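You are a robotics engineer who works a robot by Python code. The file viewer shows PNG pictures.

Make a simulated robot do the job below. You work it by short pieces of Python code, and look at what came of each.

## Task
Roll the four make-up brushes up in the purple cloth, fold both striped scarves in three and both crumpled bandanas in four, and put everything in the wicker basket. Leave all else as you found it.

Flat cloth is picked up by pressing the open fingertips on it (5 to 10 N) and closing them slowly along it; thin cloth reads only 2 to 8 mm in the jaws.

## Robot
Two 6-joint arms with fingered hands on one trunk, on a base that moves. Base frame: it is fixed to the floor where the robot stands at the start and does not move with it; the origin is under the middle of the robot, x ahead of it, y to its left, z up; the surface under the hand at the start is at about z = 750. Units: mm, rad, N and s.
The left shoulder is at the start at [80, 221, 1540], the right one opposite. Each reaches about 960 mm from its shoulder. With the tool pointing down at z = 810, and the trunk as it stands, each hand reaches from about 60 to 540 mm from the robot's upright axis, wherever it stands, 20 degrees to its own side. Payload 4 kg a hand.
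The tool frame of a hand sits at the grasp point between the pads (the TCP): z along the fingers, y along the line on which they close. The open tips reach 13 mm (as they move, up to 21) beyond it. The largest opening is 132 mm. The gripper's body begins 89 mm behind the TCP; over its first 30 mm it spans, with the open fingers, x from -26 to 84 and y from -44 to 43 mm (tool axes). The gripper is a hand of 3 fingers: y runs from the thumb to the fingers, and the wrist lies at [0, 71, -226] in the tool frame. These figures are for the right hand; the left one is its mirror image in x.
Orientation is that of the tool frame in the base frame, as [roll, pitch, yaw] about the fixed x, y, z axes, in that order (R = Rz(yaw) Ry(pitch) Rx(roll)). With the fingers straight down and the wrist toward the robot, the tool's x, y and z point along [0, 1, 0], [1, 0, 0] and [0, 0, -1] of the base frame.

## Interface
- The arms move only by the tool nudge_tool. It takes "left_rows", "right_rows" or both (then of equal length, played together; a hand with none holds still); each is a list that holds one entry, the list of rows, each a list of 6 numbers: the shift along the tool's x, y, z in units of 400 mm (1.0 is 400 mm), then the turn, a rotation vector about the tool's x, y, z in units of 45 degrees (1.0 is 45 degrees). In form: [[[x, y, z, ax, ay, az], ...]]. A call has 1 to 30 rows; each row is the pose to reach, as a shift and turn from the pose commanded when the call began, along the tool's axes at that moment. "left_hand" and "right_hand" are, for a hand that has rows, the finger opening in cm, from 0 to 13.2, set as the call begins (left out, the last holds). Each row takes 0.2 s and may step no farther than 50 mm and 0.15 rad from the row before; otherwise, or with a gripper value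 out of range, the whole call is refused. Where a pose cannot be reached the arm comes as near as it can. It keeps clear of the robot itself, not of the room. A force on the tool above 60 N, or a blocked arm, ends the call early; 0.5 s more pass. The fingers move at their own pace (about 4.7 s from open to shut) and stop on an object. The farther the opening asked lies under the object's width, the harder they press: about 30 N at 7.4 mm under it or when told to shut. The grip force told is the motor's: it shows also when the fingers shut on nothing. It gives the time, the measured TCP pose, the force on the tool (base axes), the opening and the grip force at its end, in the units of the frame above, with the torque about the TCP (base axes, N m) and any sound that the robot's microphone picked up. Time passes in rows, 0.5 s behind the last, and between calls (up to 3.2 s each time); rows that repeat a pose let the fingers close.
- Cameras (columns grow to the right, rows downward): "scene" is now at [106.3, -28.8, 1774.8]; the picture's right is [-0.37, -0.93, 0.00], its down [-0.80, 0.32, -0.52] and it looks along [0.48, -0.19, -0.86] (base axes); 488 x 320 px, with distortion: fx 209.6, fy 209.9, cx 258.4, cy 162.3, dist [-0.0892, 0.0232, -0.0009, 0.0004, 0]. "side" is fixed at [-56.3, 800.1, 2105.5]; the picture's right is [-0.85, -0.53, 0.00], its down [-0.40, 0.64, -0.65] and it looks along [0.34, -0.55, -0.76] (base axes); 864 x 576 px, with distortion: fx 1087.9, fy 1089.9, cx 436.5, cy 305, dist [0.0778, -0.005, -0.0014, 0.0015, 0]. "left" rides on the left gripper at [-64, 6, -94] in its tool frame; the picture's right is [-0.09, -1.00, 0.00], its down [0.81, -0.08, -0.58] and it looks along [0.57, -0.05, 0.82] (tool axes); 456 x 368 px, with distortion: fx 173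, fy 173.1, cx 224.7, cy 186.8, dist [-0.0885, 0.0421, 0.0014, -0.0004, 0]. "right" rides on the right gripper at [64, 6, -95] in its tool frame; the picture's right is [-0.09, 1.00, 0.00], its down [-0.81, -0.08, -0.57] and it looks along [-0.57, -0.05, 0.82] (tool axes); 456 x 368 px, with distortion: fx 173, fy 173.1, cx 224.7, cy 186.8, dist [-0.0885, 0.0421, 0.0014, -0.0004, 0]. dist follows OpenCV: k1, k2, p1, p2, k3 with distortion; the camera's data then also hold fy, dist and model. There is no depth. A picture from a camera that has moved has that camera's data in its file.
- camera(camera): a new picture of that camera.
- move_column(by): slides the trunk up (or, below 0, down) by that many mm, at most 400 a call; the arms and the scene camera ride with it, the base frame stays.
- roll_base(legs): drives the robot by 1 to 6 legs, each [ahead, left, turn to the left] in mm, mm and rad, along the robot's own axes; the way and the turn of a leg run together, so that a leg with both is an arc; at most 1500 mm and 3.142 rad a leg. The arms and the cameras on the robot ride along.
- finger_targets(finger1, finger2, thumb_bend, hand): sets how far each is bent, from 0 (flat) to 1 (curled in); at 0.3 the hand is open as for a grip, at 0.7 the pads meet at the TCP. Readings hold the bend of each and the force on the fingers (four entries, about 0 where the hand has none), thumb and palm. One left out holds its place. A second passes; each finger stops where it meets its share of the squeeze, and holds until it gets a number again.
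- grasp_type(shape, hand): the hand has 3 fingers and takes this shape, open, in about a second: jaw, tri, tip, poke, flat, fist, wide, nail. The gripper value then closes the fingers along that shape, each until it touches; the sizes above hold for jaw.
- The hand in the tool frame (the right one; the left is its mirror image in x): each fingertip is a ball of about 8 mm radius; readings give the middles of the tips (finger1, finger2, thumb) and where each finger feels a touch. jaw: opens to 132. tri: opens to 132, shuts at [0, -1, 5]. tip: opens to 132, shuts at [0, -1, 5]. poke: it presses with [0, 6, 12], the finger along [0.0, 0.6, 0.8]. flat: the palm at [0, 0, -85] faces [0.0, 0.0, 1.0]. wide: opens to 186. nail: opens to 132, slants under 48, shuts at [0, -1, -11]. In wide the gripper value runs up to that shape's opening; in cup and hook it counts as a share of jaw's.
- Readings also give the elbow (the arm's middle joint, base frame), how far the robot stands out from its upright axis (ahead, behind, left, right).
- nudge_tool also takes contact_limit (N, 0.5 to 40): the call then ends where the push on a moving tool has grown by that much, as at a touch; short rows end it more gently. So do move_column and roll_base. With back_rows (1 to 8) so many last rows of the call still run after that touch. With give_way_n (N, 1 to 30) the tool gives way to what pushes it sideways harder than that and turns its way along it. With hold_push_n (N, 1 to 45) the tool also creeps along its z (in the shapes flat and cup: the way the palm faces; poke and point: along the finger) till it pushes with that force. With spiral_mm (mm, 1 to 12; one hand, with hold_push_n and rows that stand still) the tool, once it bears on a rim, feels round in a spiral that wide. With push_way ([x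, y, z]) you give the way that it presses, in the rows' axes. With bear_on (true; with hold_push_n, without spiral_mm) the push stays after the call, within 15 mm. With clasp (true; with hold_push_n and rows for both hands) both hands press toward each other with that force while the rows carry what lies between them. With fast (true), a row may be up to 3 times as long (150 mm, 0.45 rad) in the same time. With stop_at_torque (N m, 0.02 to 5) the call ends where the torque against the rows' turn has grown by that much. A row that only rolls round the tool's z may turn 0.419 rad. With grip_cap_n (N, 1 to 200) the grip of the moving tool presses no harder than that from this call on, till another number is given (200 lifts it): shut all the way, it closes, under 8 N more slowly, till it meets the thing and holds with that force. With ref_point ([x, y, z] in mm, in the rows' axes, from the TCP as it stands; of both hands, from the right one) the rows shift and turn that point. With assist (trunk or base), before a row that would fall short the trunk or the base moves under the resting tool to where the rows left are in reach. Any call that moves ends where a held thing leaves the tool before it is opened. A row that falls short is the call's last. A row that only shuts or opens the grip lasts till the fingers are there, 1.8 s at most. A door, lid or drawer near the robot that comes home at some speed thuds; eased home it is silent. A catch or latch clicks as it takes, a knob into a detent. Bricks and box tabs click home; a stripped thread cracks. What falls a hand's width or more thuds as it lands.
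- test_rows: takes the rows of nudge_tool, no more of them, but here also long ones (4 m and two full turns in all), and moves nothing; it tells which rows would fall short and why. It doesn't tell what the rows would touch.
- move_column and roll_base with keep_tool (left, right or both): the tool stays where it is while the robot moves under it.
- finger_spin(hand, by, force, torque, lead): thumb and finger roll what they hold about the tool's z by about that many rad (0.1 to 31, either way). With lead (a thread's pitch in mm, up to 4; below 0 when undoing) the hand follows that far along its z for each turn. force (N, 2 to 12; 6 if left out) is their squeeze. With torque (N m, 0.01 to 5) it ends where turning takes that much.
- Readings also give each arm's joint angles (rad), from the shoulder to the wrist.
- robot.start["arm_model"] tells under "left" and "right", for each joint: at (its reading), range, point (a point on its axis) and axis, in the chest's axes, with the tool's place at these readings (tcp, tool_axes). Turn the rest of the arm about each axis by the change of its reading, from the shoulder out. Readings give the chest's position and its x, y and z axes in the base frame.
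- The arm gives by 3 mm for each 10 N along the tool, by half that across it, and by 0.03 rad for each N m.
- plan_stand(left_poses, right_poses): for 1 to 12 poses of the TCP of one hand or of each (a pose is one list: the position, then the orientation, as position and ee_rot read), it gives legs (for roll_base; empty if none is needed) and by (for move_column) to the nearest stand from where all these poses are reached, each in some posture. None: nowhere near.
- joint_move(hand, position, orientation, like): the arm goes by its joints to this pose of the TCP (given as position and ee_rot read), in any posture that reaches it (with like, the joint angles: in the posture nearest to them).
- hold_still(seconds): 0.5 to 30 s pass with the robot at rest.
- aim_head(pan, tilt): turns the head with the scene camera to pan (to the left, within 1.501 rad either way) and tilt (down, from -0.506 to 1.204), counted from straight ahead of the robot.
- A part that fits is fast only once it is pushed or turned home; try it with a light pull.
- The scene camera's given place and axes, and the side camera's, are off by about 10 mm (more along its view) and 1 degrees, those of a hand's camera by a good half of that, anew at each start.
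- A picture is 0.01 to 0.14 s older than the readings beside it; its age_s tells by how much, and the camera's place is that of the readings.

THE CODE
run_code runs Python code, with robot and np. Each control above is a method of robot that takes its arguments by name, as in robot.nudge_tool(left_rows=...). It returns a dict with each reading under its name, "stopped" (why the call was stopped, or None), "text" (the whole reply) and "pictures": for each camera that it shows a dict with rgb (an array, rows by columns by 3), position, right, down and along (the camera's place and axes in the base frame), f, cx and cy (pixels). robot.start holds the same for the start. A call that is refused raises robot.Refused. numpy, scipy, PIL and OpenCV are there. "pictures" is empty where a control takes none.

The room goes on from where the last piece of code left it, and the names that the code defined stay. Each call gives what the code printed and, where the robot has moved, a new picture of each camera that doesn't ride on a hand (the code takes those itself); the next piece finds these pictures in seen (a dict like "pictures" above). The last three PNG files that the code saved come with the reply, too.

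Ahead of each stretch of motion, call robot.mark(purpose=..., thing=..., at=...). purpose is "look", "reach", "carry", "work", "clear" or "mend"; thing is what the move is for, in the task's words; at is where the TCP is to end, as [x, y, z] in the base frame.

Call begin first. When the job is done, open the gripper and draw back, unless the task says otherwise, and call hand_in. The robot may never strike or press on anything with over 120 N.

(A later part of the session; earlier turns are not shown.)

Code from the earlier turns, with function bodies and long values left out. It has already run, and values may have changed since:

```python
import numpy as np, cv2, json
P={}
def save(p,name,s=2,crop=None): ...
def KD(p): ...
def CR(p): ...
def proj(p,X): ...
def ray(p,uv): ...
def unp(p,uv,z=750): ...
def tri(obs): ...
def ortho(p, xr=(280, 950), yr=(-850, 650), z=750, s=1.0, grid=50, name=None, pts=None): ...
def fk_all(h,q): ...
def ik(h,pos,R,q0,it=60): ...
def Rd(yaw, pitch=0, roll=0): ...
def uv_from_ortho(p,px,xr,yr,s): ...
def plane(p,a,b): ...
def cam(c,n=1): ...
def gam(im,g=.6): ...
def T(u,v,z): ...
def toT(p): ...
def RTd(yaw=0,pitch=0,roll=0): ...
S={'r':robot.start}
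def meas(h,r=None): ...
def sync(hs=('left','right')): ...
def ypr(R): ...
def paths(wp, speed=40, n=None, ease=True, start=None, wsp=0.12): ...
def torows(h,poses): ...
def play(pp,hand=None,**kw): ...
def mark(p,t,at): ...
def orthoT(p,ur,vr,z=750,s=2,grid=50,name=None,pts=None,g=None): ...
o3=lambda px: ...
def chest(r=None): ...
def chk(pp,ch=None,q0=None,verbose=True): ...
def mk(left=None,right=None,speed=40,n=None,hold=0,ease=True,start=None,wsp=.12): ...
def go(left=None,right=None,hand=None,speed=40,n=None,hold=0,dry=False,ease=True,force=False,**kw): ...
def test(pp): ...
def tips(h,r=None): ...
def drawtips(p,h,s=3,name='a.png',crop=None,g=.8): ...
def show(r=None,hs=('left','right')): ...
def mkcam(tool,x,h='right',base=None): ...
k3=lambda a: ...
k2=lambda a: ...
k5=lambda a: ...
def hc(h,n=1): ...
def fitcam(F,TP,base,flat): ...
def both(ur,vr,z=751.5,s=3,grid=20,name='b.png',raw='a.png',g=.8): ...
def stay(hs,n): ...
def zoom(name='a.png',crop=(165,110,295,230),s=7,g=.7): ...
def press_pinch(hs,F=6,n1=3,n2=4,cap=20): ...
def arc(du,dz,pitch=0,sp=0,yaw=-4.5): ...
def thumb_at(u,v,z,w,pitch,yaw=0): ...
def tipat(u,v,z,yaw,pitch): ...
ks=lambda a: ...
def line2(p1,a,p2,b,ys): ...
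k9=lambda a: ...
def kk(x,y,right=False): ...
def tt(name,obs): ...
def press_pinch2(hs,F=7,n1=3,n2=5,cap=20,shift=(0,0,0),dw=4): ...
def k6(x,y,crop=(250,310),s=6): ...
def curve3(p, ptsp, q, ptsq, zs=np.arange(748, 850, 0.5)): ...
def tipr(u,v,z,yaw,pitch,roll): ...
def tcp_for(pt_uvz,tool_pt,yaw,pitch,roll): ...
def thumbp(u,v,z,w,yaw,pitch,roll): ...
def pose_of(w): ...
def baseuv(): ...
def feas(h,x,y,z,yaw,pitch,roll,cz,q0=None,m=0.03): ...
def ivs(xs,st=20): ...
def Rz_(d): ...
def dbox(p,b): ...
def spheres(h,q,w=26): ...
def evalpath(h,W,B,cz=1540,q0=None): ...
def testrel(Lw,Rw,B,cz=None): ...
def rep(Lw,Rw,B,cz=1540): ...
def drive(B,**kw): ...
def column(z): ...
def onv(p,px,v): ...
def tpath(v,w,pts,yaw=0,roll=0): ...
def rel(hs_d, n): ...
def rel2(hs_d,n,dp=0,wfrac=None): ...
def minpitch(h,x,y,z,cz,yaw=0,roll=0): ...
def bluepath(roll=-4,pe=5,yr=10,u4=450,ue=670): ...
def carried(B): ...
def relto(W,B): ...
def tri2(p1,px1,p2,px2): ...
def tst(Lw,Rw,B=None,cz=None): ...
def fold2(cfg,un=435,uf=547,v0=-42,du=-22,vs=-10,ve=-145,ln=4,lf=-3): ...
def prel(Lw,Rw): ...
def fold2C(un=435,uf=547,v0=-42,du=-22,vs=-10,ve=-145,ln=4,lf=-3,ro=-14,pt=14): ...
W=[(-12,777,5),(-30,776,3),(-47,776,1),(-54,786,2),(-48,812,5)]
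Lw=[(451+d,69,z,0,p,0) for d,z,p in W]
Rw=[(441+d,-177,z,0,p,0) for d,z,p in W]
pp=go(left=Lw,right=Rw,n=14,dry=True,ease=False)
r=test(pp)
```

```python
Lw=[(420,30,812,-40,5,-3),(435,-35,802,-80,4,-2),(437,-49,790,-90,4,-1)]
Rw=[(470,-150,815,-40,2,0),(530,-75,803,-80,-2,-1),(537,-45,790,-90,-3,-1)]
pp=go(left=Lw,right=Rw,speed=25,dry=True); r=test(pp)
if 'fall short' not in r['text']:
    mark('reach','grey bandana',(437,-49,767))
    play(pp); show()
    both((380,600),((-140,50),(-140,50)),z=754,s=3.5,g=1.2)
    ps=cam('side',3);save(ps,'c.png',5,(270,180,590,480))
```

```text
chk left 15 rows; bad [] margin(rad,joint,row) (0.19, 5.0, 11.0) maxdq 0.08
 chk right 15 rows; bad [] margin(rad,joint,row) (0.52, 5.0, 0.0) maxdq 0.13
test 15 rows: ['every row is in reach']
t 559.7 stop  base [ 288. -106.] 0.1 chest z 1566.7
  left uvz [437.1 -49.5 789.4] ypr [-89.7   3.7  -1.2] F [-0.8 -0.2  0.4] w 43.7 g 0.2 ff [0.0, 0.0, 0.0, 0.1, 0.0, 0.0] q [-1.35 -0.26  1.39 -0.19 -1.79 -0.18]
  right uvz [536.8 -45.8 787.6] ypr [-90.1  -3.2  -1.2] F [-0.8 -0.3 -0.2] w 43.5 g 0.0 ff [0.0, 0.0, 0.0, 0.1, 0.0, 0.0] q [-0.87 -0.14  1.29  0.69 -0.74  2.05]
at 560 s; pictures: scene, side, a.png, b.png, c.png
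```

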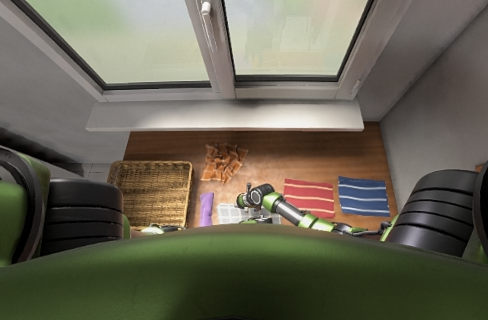

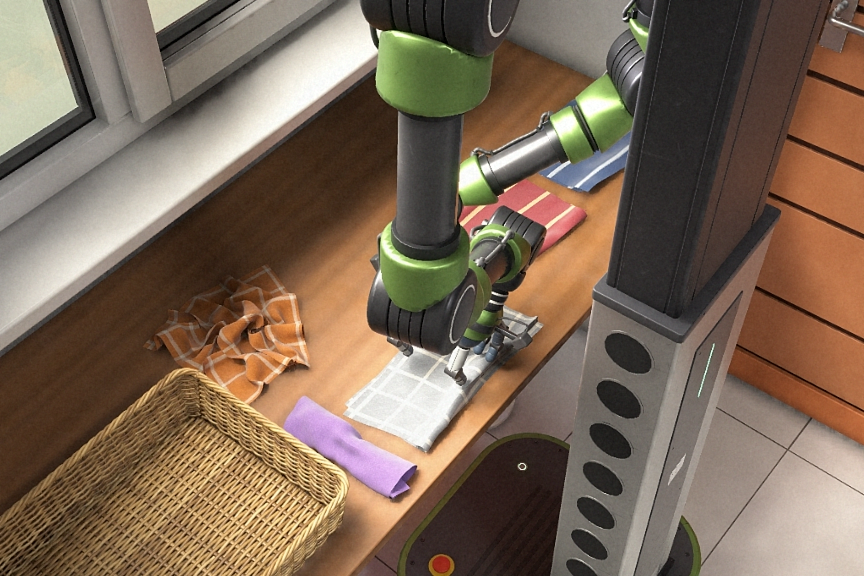

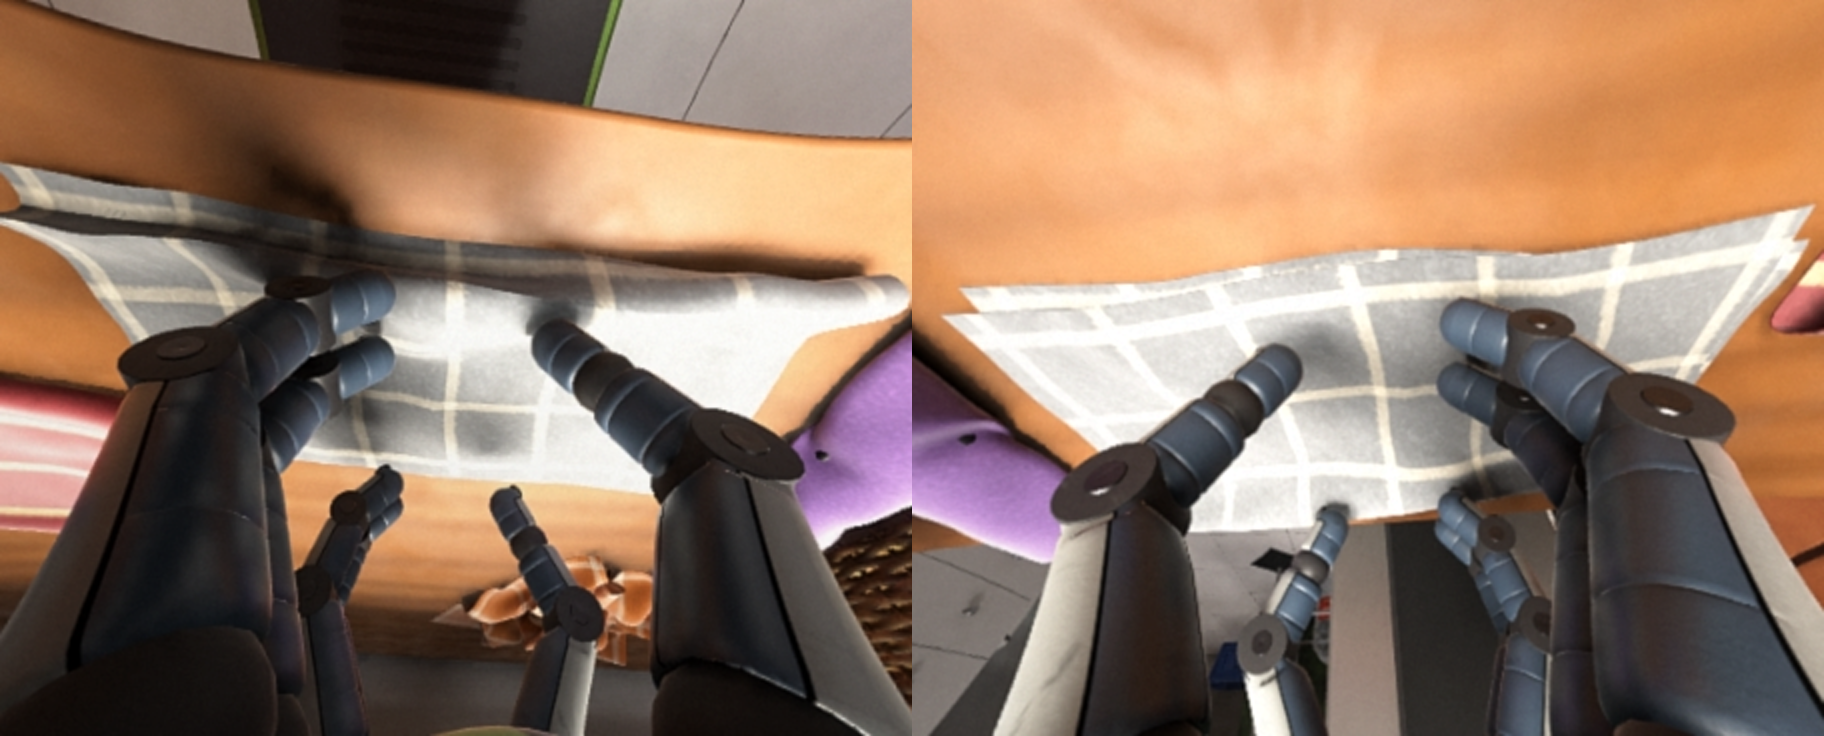

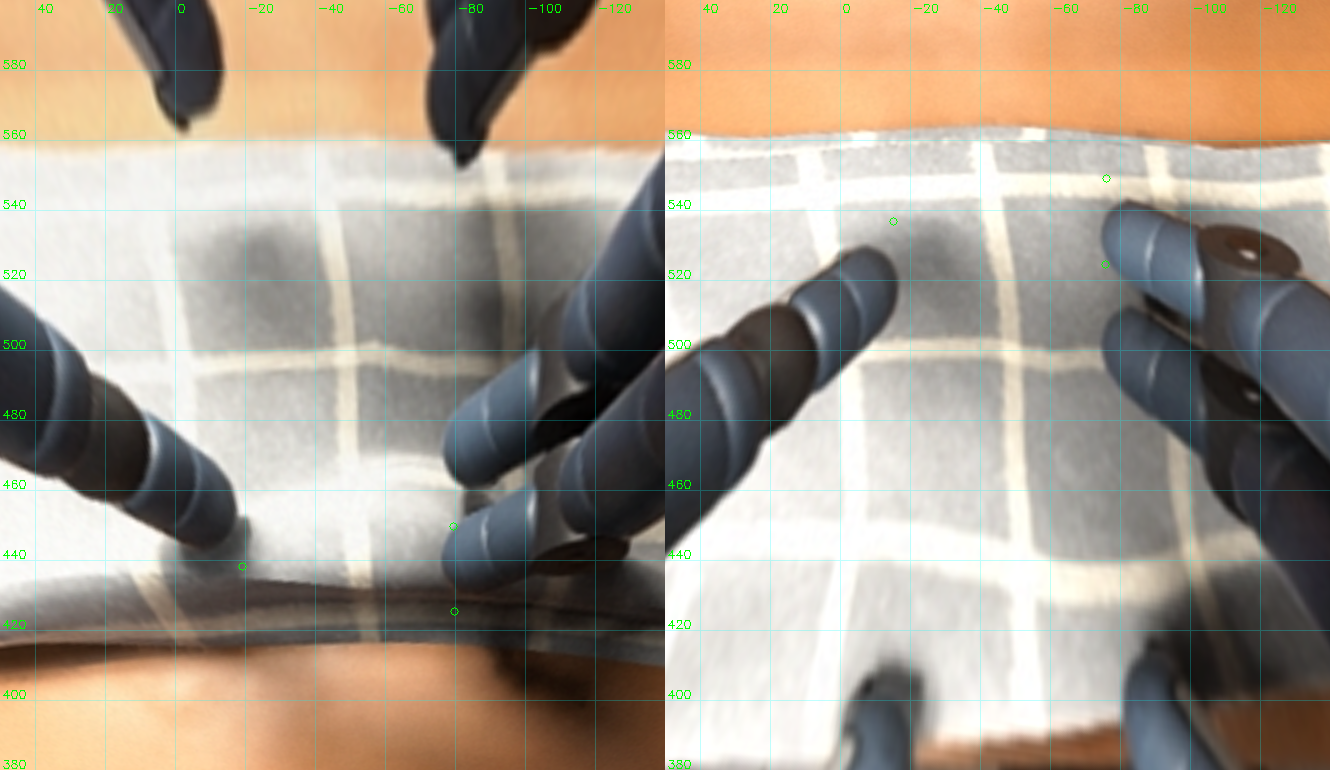

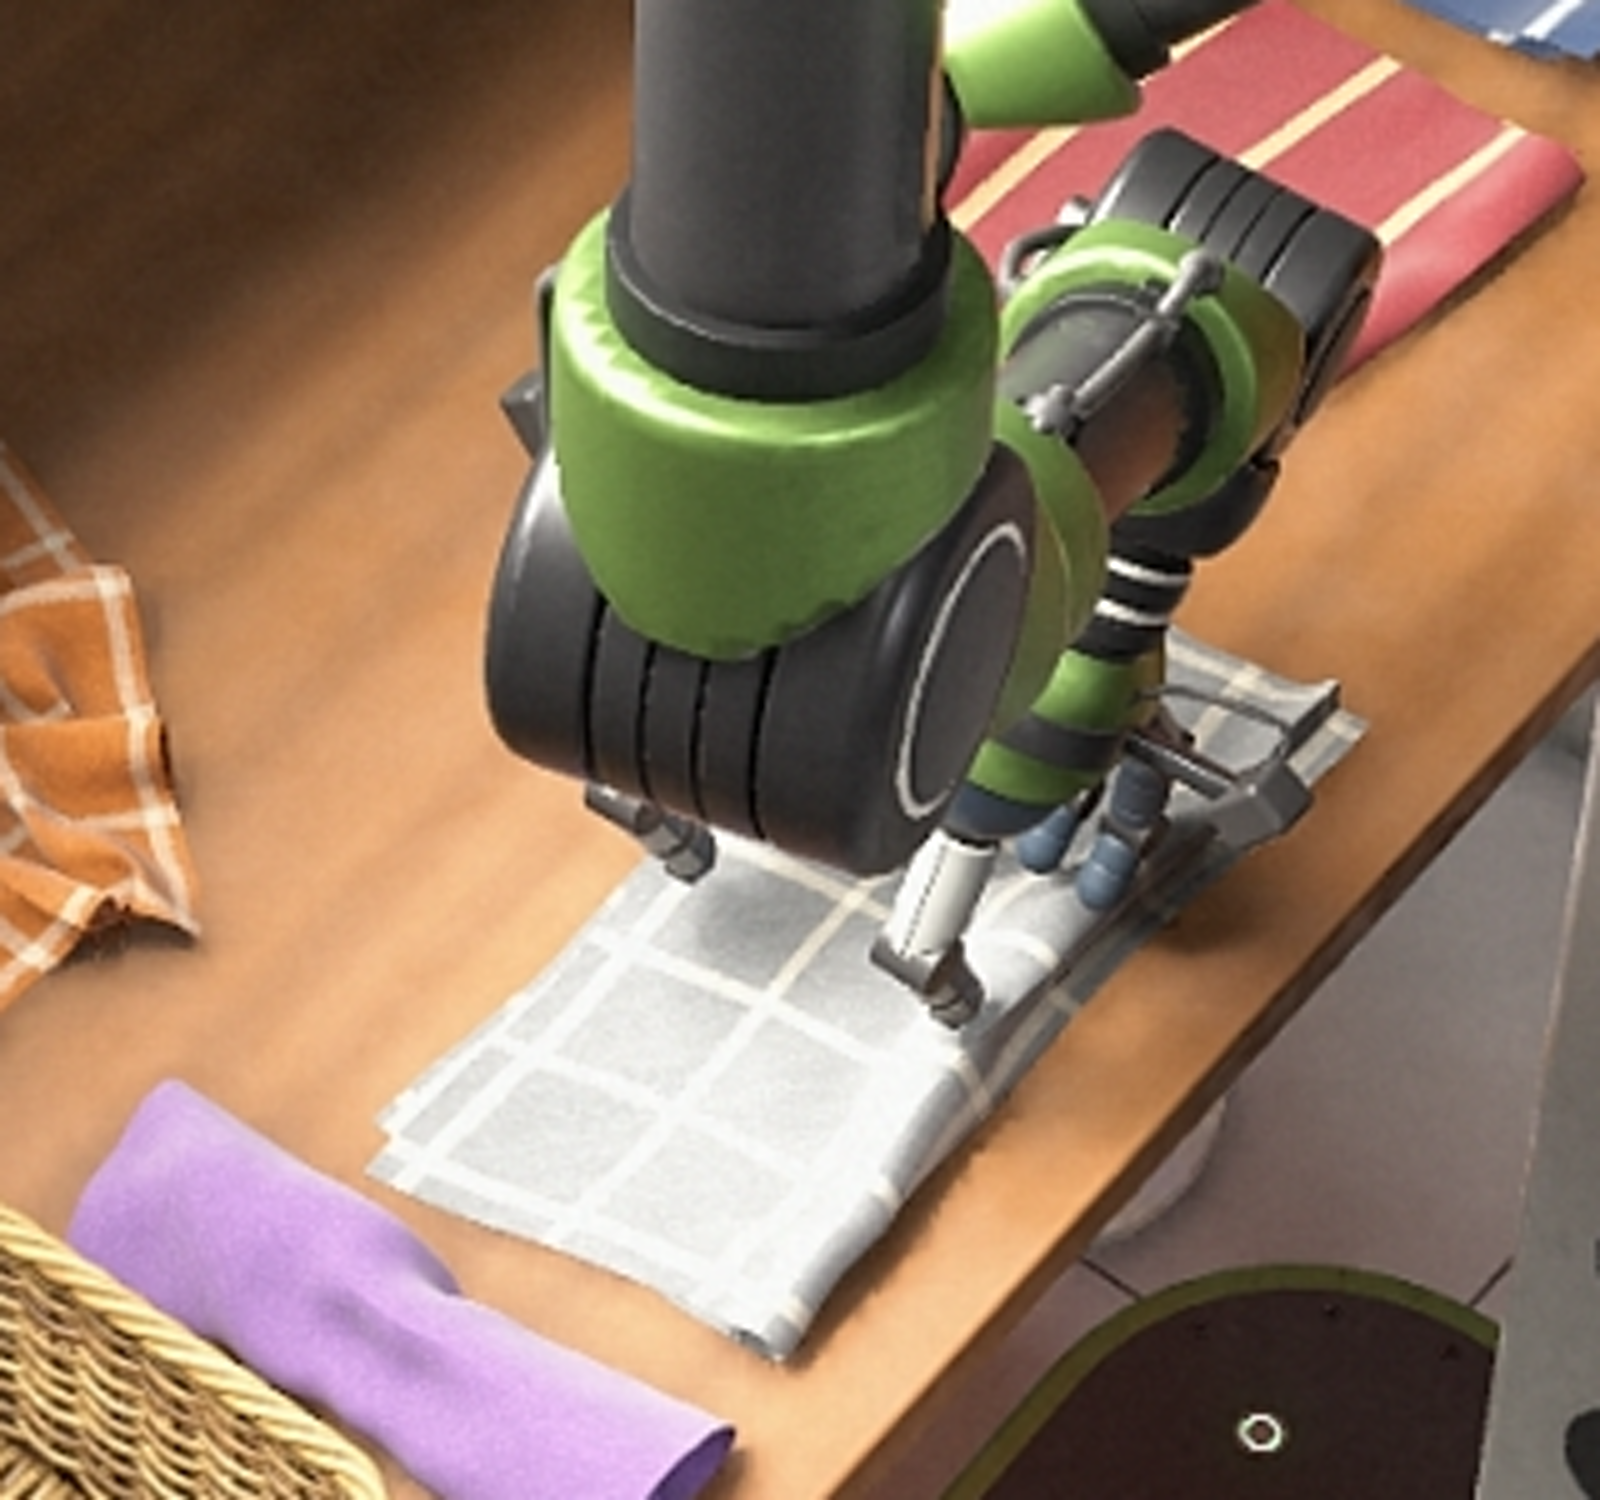

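```python
pp=go(left=[(443,-49,768,-90,4,-1)],right=[(539,-45.5,768,-90,-3,-1)],speed=10,dry=True); r=test(pp)
if 'fall short' not in r['text']:
    play(pp)
    press_pinch(['left','right'],F=8,n1=3,n2=9)
    print(S['r']['left_fingertips'],S['r']['right_fingertips'])
    both((380,600),((-170,80),(-170,80)),z=754,s=3,g=1.2)
    ps=cam('side',3);save(ps,'c.png',5,(270,180,590,480))
```

```text
chk left 4 rows; bad [] margin(rad,joint,row) (0.23, 5.0, 0.0) maxdq 0.04
 chk right 4 rows; bad [] margin(rad,joint,row) (0.98, 6.0, 0.0) maxdq 0.04
test 4 rows: ['every row is in reach']
t 566.4 stop  base [ 288. -106.] 0.1 chest z 1566.7
  left uvz [443.8 -50.5 766. ] ypr [-89.7   3.9  -1.1] F [ 1.2 -1.4 10.2] w 0.0 g 20.2 ff [0.1, 0.0, 0.0, 0.0, 0.1, 0.1] q [-1.32 -0.21  1.27 -0.21 -1.71 -0.18]
  right uvz [538.4 -46.1 764.8] ypr [-90.1  -3.1  -1.1] F [-1.  -0.7  6.1] w 2.3 g 19.5 ff [0.1, 0.1, 0.1, 0.1, 0.0, 0.1] q [-0.87 -0.1   1.17  0.76 -0.69  1.96]
  extra {'left_mean force': [0.95, -1.05, 7.77], 'right_mean force': [-1.26, -1.38, 7.08]}
[[-12.4, 7.2, 5.4], [12.1, 2.1, 6.4], [0.1, -11.8, 3.9]] [[12.4, 8.9, 3.8], [-12.3, 4.8, 6.2], [-0.4, -9.1, 3.4]]
at 566 s; pictures: scene, side, a.png, b.png, c.png
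```

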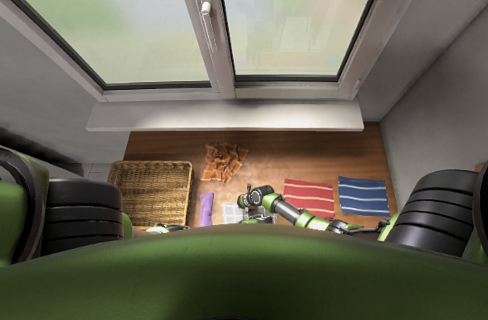

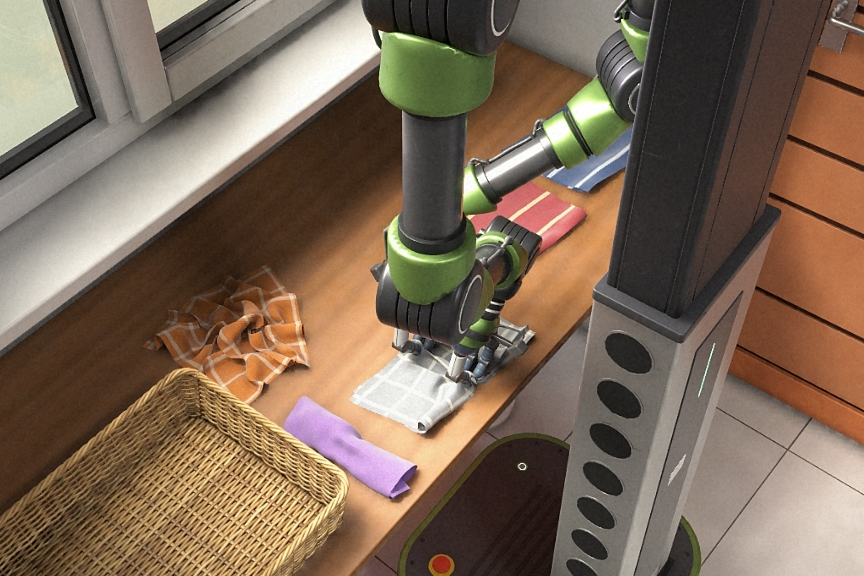

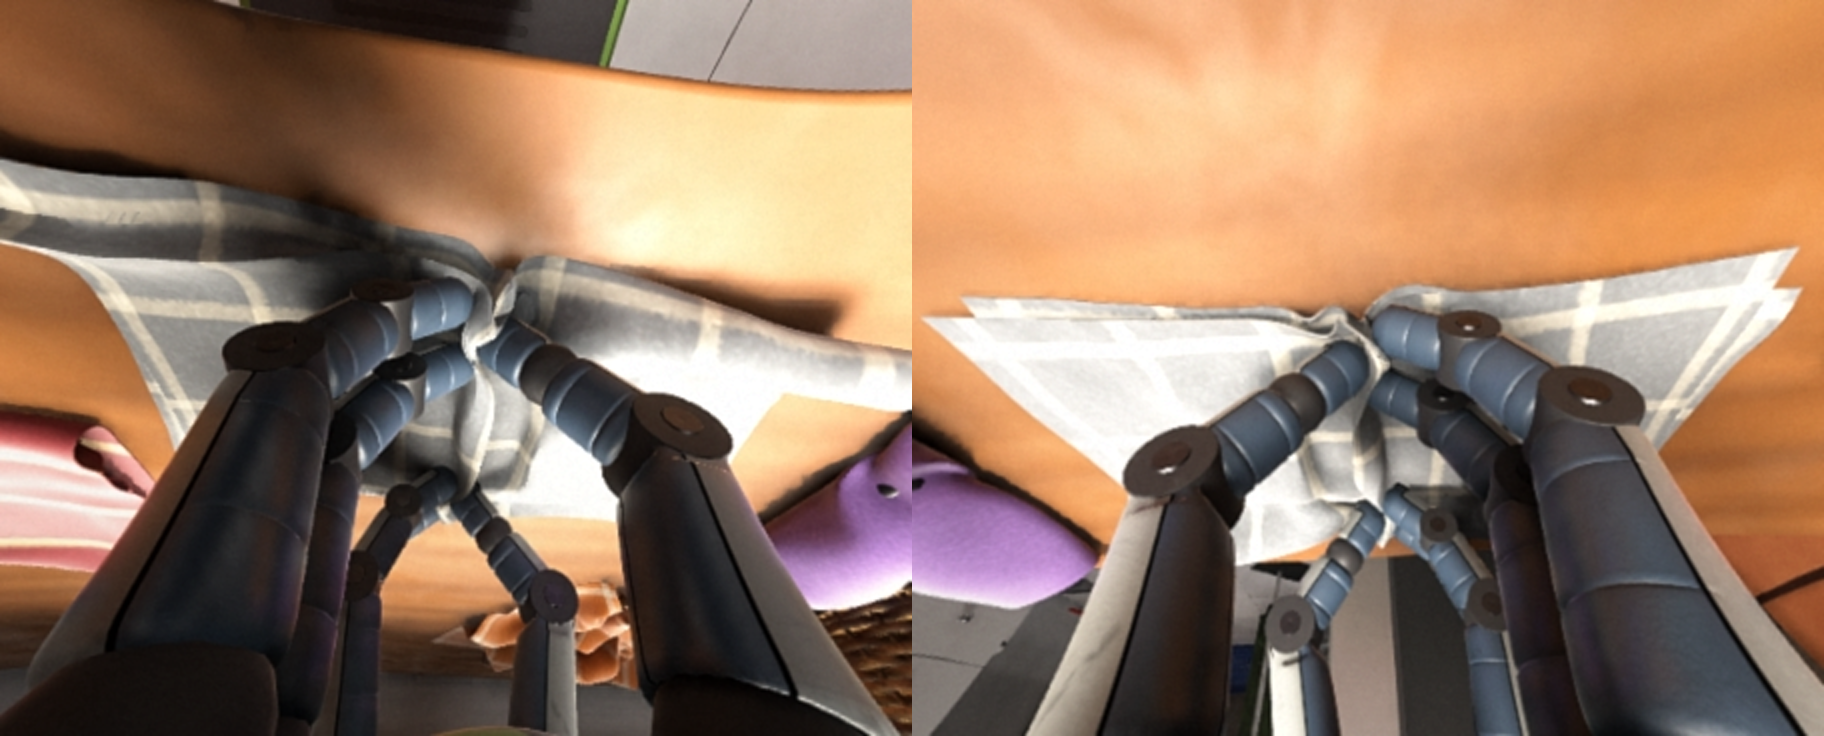

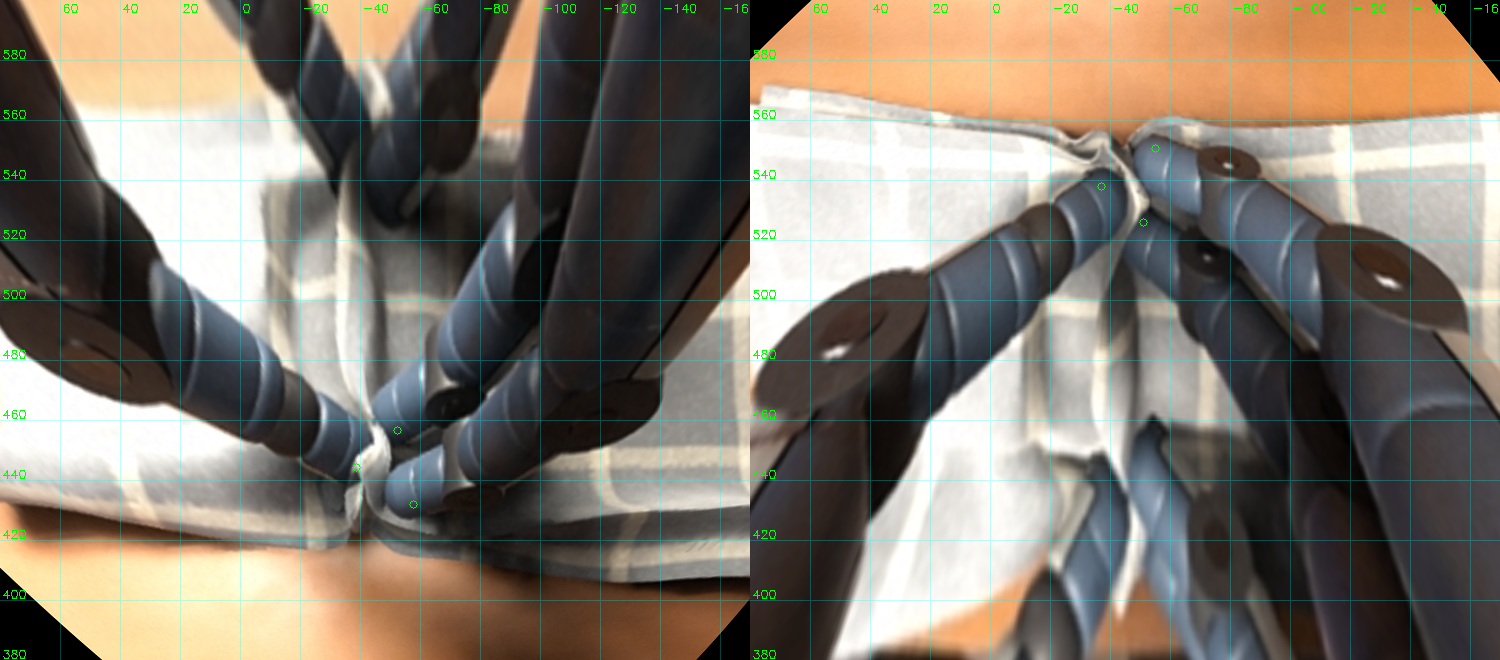

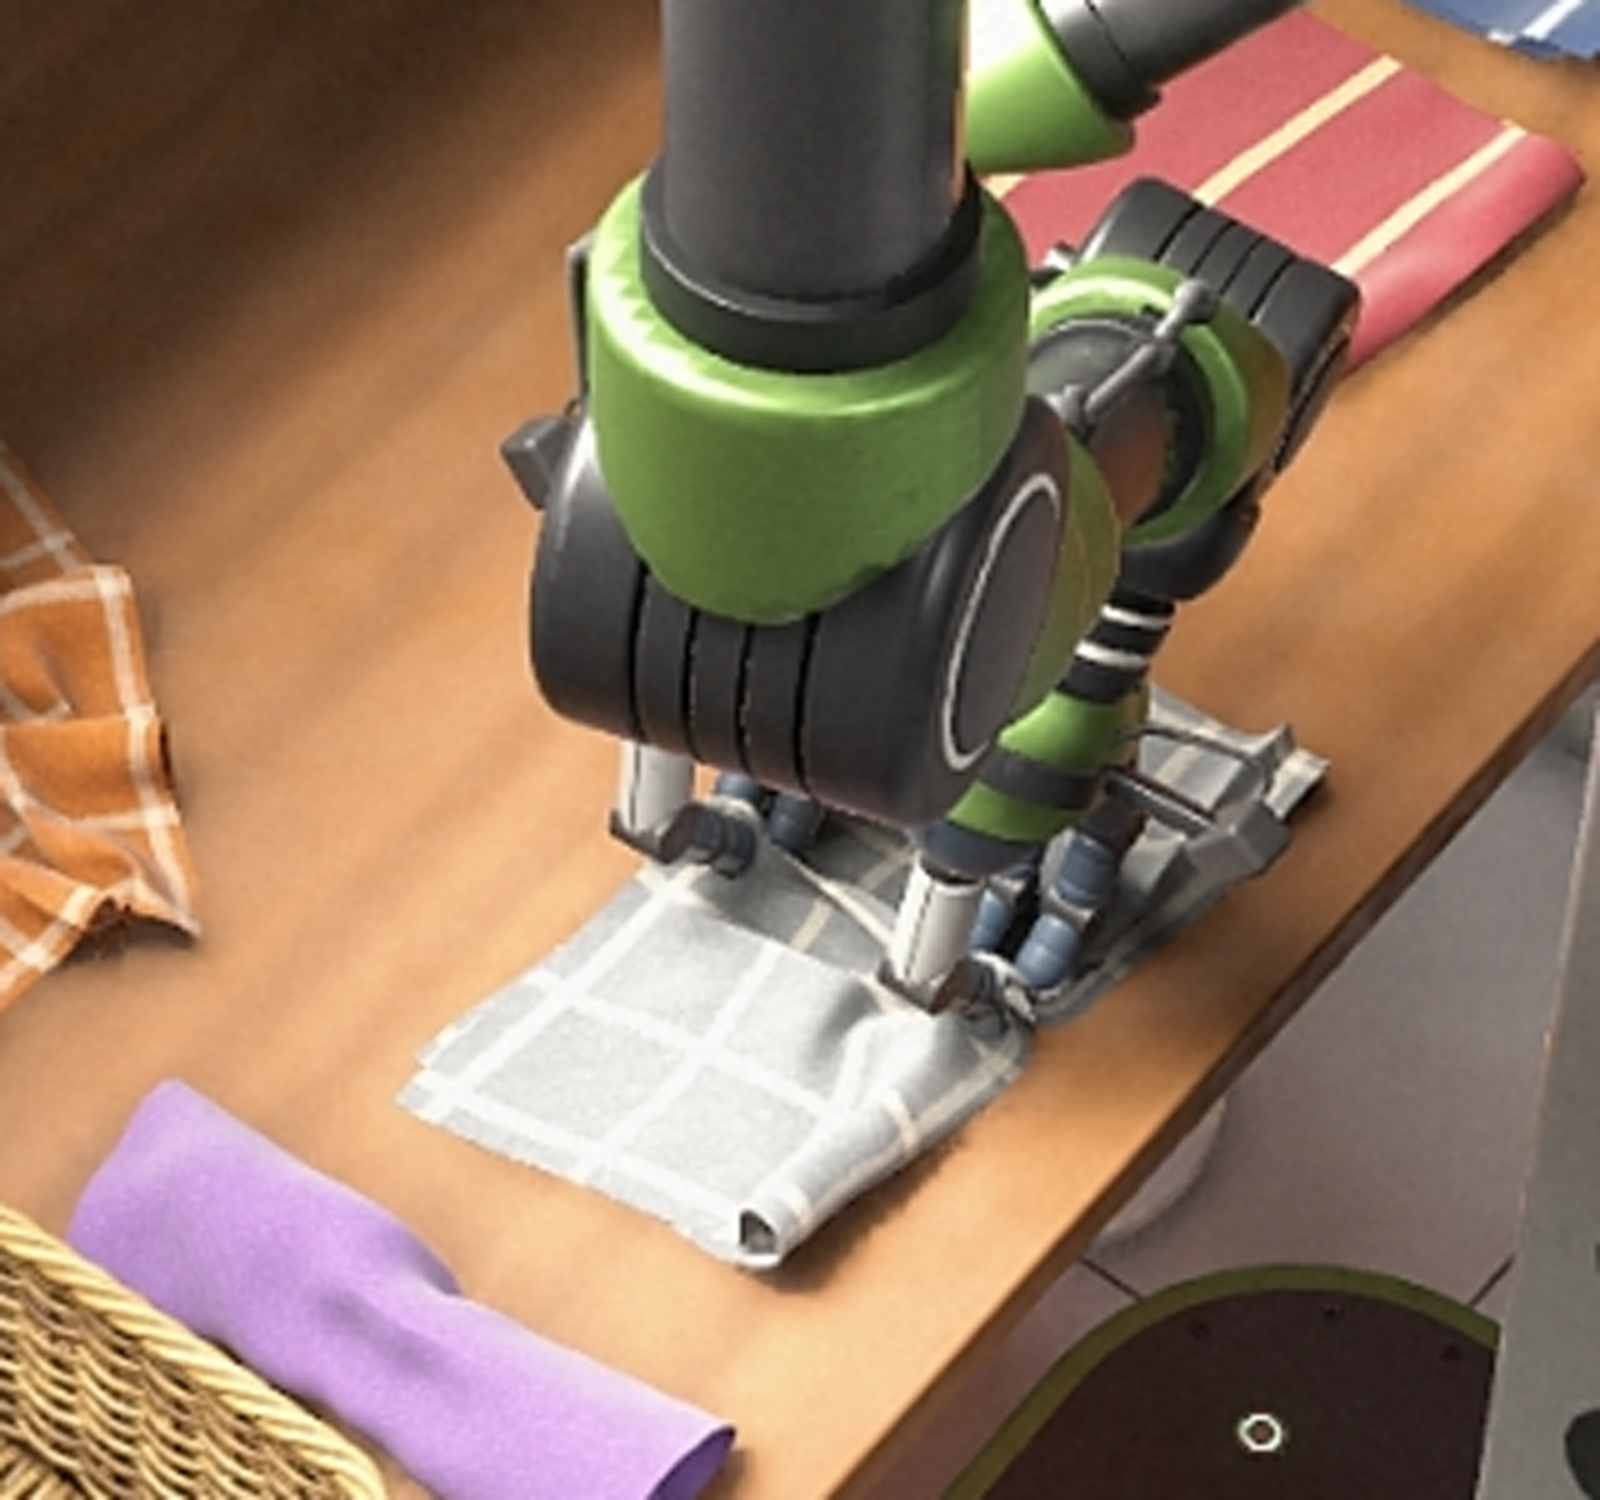

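```python
Lw=[(441,-46,815,-90,4,-6),(433,-33,870,-90,4,-12),(424,-14,917,-90,4,-16)]
Rw=[(536,-42,815,-90,-3,-3),(528,-31,870,-90,-3,-5),(519,-14,917,-90,-3,-6)]
pp=go(left=Lw,right=Rw,speed=20,dry=True); r=test(pp)
if 'fall short' not in r['text']:
    mark('work','grey bandana',(424,-14,917))
    play({h:pp[h][:3] for h in pp}); show()
    both(None,None,g=1.2,raw='b.png')
    if min(S['r']['left_grasp_force'],S['r']['right_grasp_force'])>15:
        play({h:pp[h][3:] for h in pp}); show()
    both(None,None,g=1.1)
    ps=cam('side',3);save(ps,'c.png',5,(270,180,590,480))
```

```text
chk left 10 rows; bad [] margin(rad,joint,row) (0.2, 5.0, 7.0) maxdq 0.11
 chk right 10 rows; bad [] margin(rad,joint,row) (0.49, 6.0, 9.0) maxdq 0.08
test 10 rows: ['every row is in reach']
t 567.6 stop  base [ 288. -106.] 0.1 chest z 1566.6
  left uvz [441.6 -45.9 806.6] ypr [-89.8   3.8  -5.1] F [ 1.1  0.  -0.2] w 0.0 g 20.2 ff [0.0, 0.0, 0.0, 0.0, 0.0, 0.1] q [-1.31 -0.33  1.52 -0.2  -1.77 -0.22]
  right uvz [536.6 -43.6 804.8] ypr [-90.1  -3.3  -2.8] F [-2.6  0.1 -0.7] w 1.7 g 20.0 ff [0.1, 0.1, 0.0, 0.0, 0.0, 0.0] q [-0.89 -0.16  1.36  0.61 -0.8   2.14]
t 570.5 stop  base [ 288. -106.] 0.1 chest z 1566.7
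  left uvz [424.  -12.9 917.5] ypr [-90.    3.7 -15.7] F [ 0.4 -1.  -0.5] w 0.0 g 19.8 ff [0.1, 0.0, 0.0, 0.0, 0.0, 0.0] q [-1.29 -0.63  2.05 -0.17 -1.82 -0.26]
  right uvz [518.8 -13.5 915.7] ypr [-89.9  -2.8  -6.1] F [-2.1 -0.1 -0.9] w 1.7 g 19.9 ff [0.1, 0.0, 0.0, 0.0, 0.0, 0.1] q [-1.03 -0.18  1.74  0.37 -1.08  2.52]
at 572 s; pictures: scene, side, b.png, a.png, c.png
```

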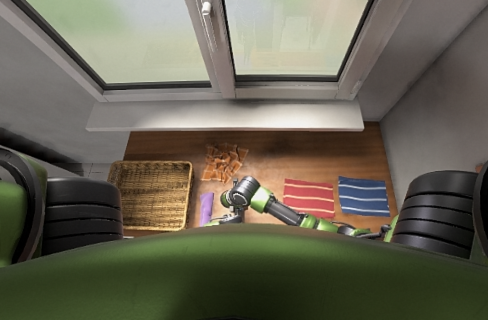

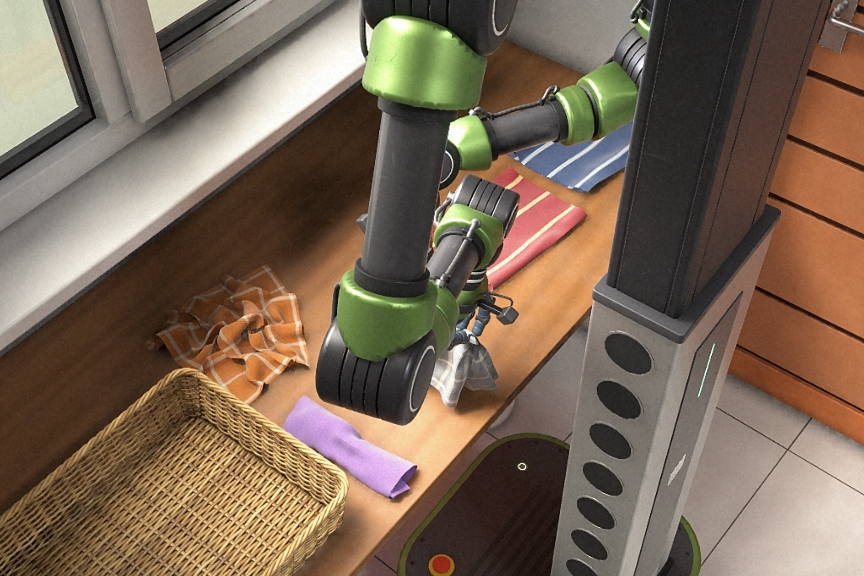

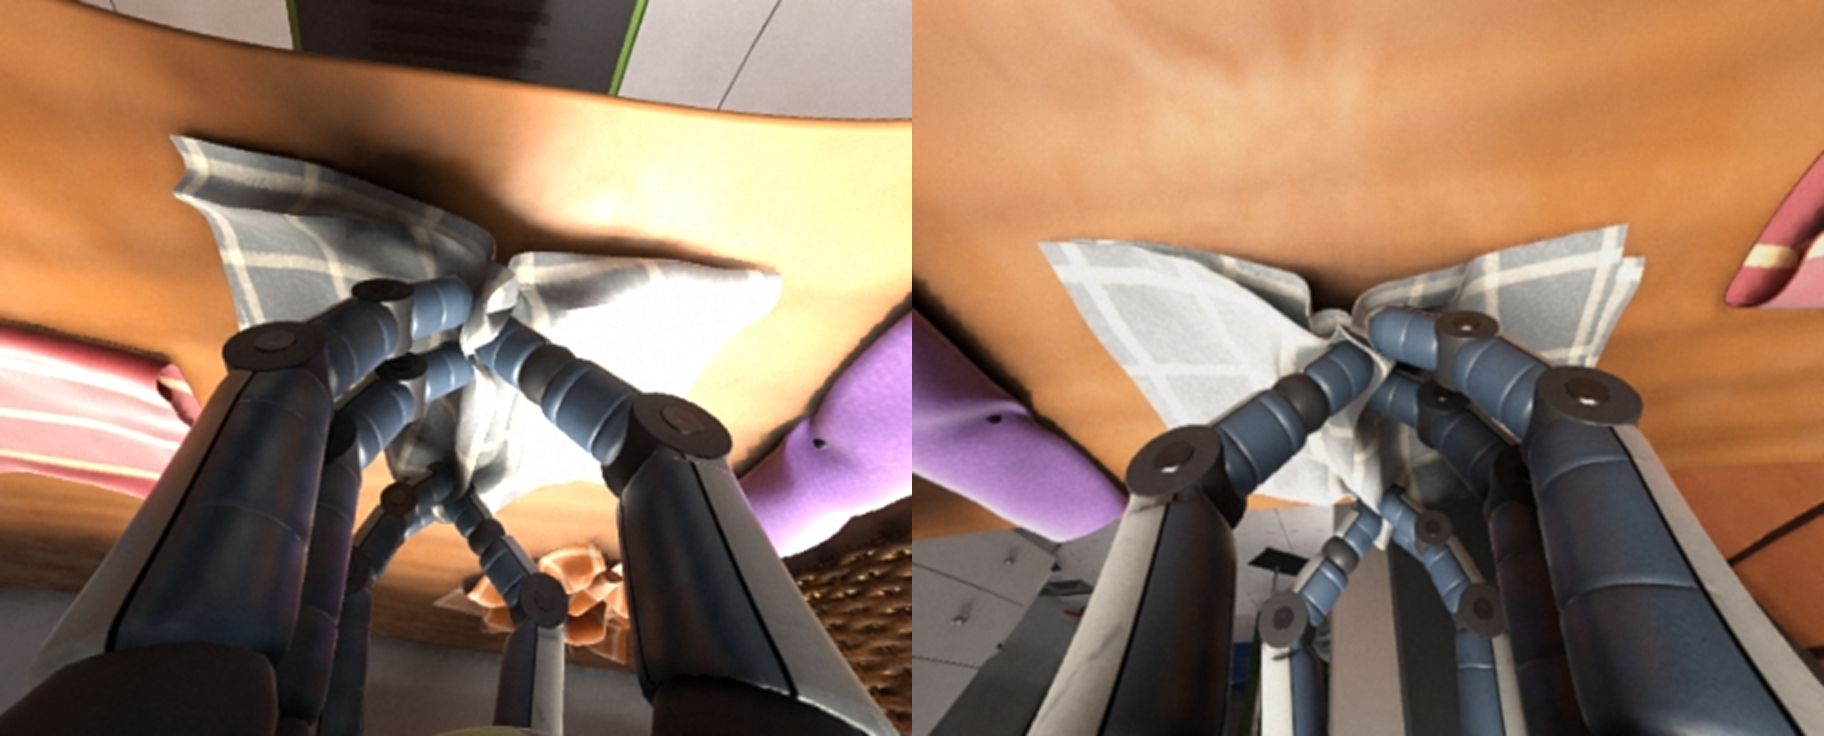

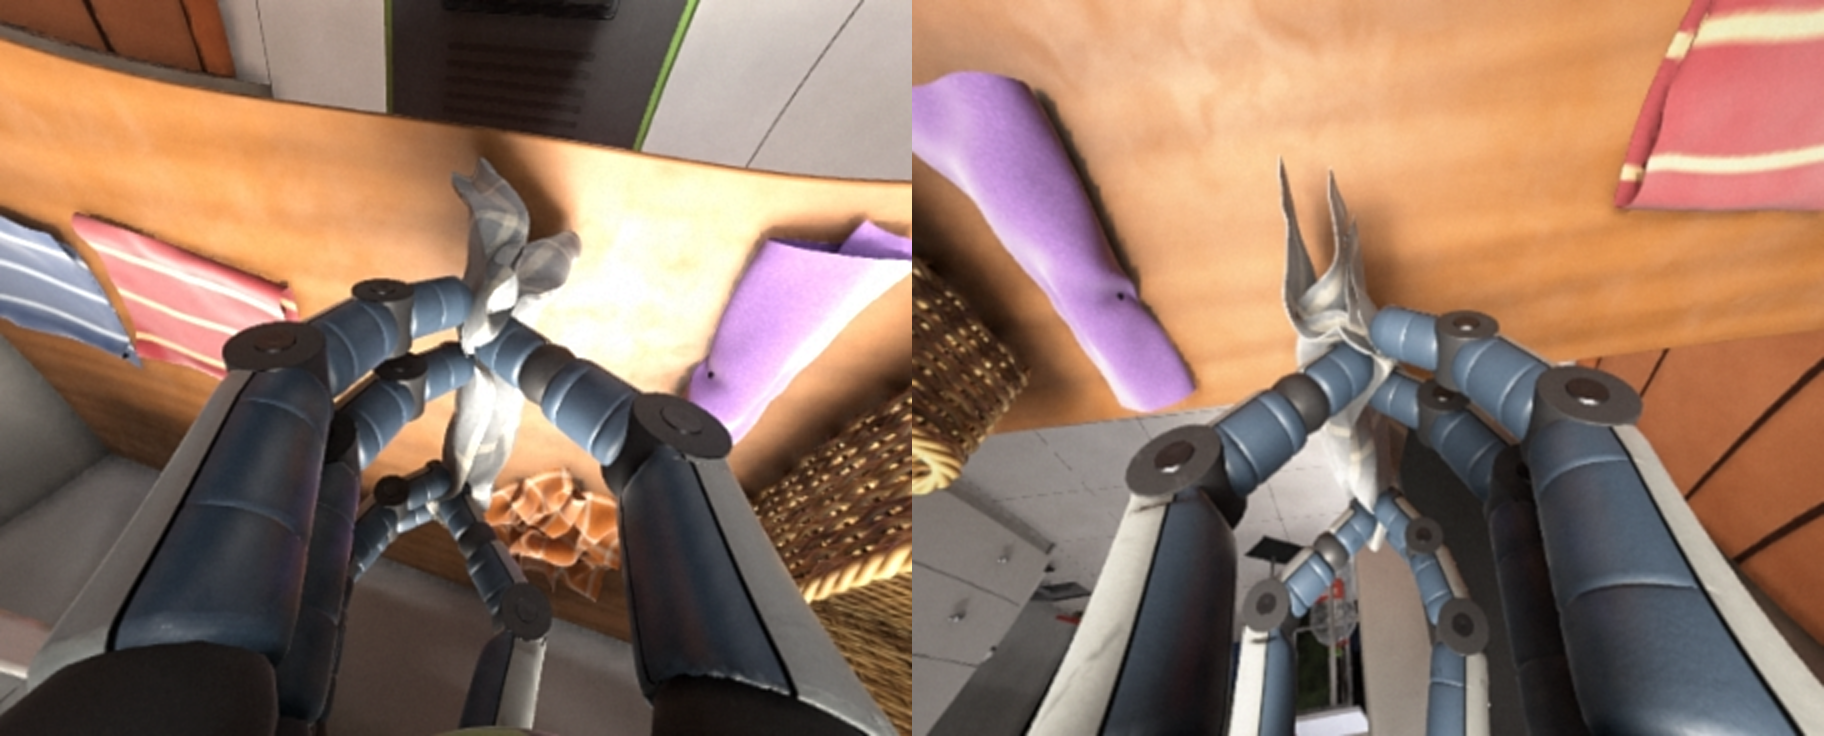

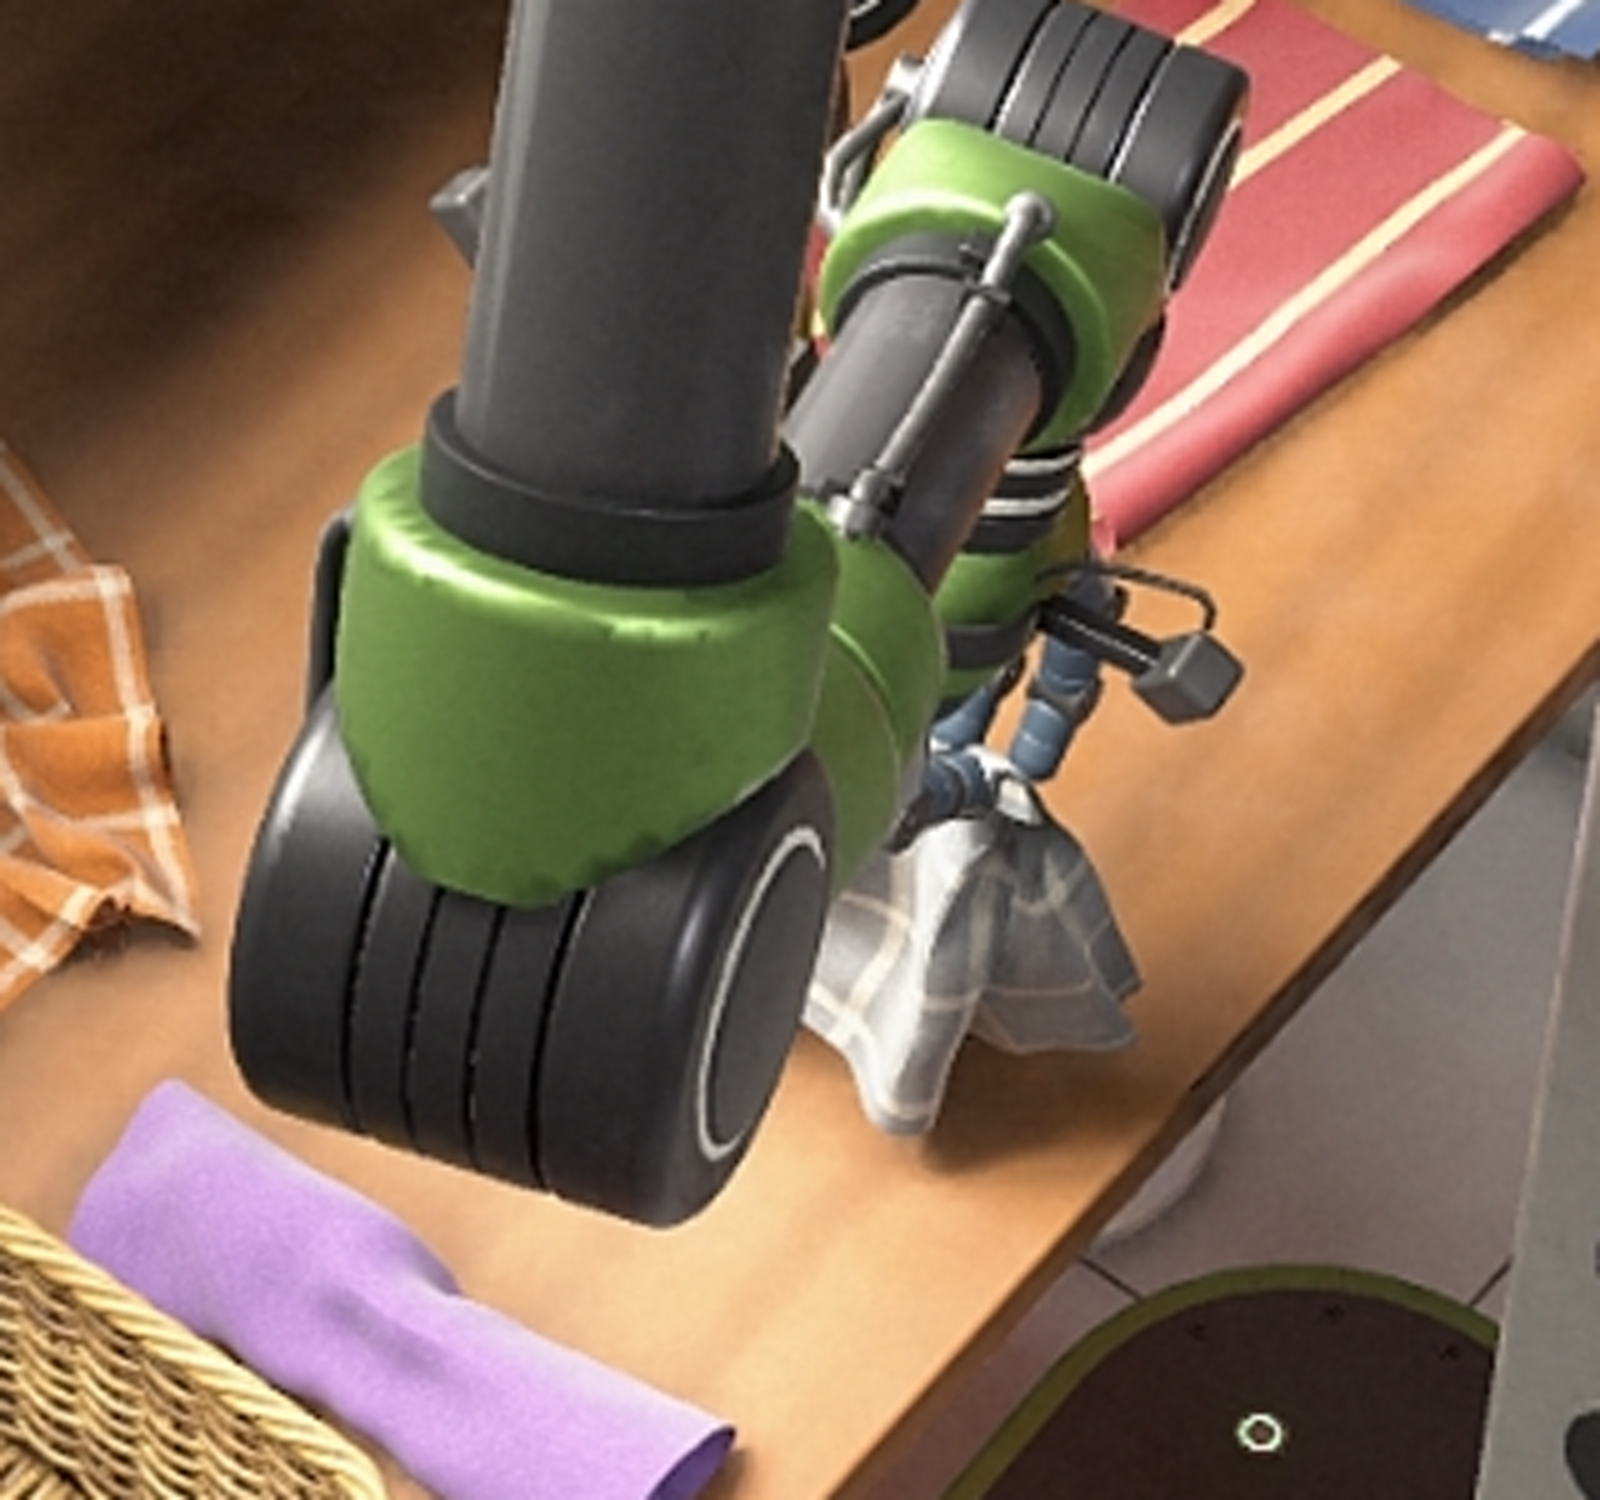

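```python
l=P['left']; r=P['right']
tt('R half near corner',[(l,(483/2-.5,160/2-.5)),(ps,(270+1136/5-.5,180+1042/5-.5))])
tt('R half near corner2',[(l,(455/2-.5,178/2-.5)),(ps,(270+1140/5-.5,180+990/5-.5))])
tt('L half near corner',[(l,(575/2-.5,238/2-.5)),(ps,(270+915/5-.5,180+1132/5-.5))])
for px in [(1282,157),(1331,170),(1352,222)]:
    for z in (752,762,772): 
        d=ray(r,((px[0]-912)/2-.5,px[1]/2-.5))[0]; o=np.array(r['position']); print(px,z,np.round(toT(o+d*(z-o[2])/d[2])),end=' | ')
    print()
save(gam(l['rgb'],1.3),'a.png',6,(190,60,330,200)); save(gam(r['rgb'],1.3),'b.png',6,(150,60,290,200))
```

```text
R half near corner [388.5 -40.9 779.9] [[np.float64(0.1), np.float64(0.3)], [np.float64(0.2), np.float64(0.0)]]
R half near corner2 [399.5 -57.2 779.9] [[np.float64(-0.2), np.float64(-0.5)], [np.float64(-0.4), np.float64(-0.0)]]
L half near corner [423.9  22.5 773.3] [[np.float64(-0.0), np.float64(0.5)], [np.float64(0.3), np.float64(0.2)]]
(1282, 157) 752 [568.  17. 752.] | (1282, 157) 762 [569.  16. 762.] | (1282, 157) 772 [569.  15. 772.] | 
(1331, 170) 752 [558. -12. 752.] | (1331, 170) 762 [559. -12. 762.] | (1331, 170) 772 [560. -12. 772.] | 
(1352, 222) 752 [524. -22. 752.] | (1352, 222) 762 [527. -21. 762.] | (1352, 222) 772 [529. -21. 772.] |
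at 572 s; pictures: a.png, b.png
```

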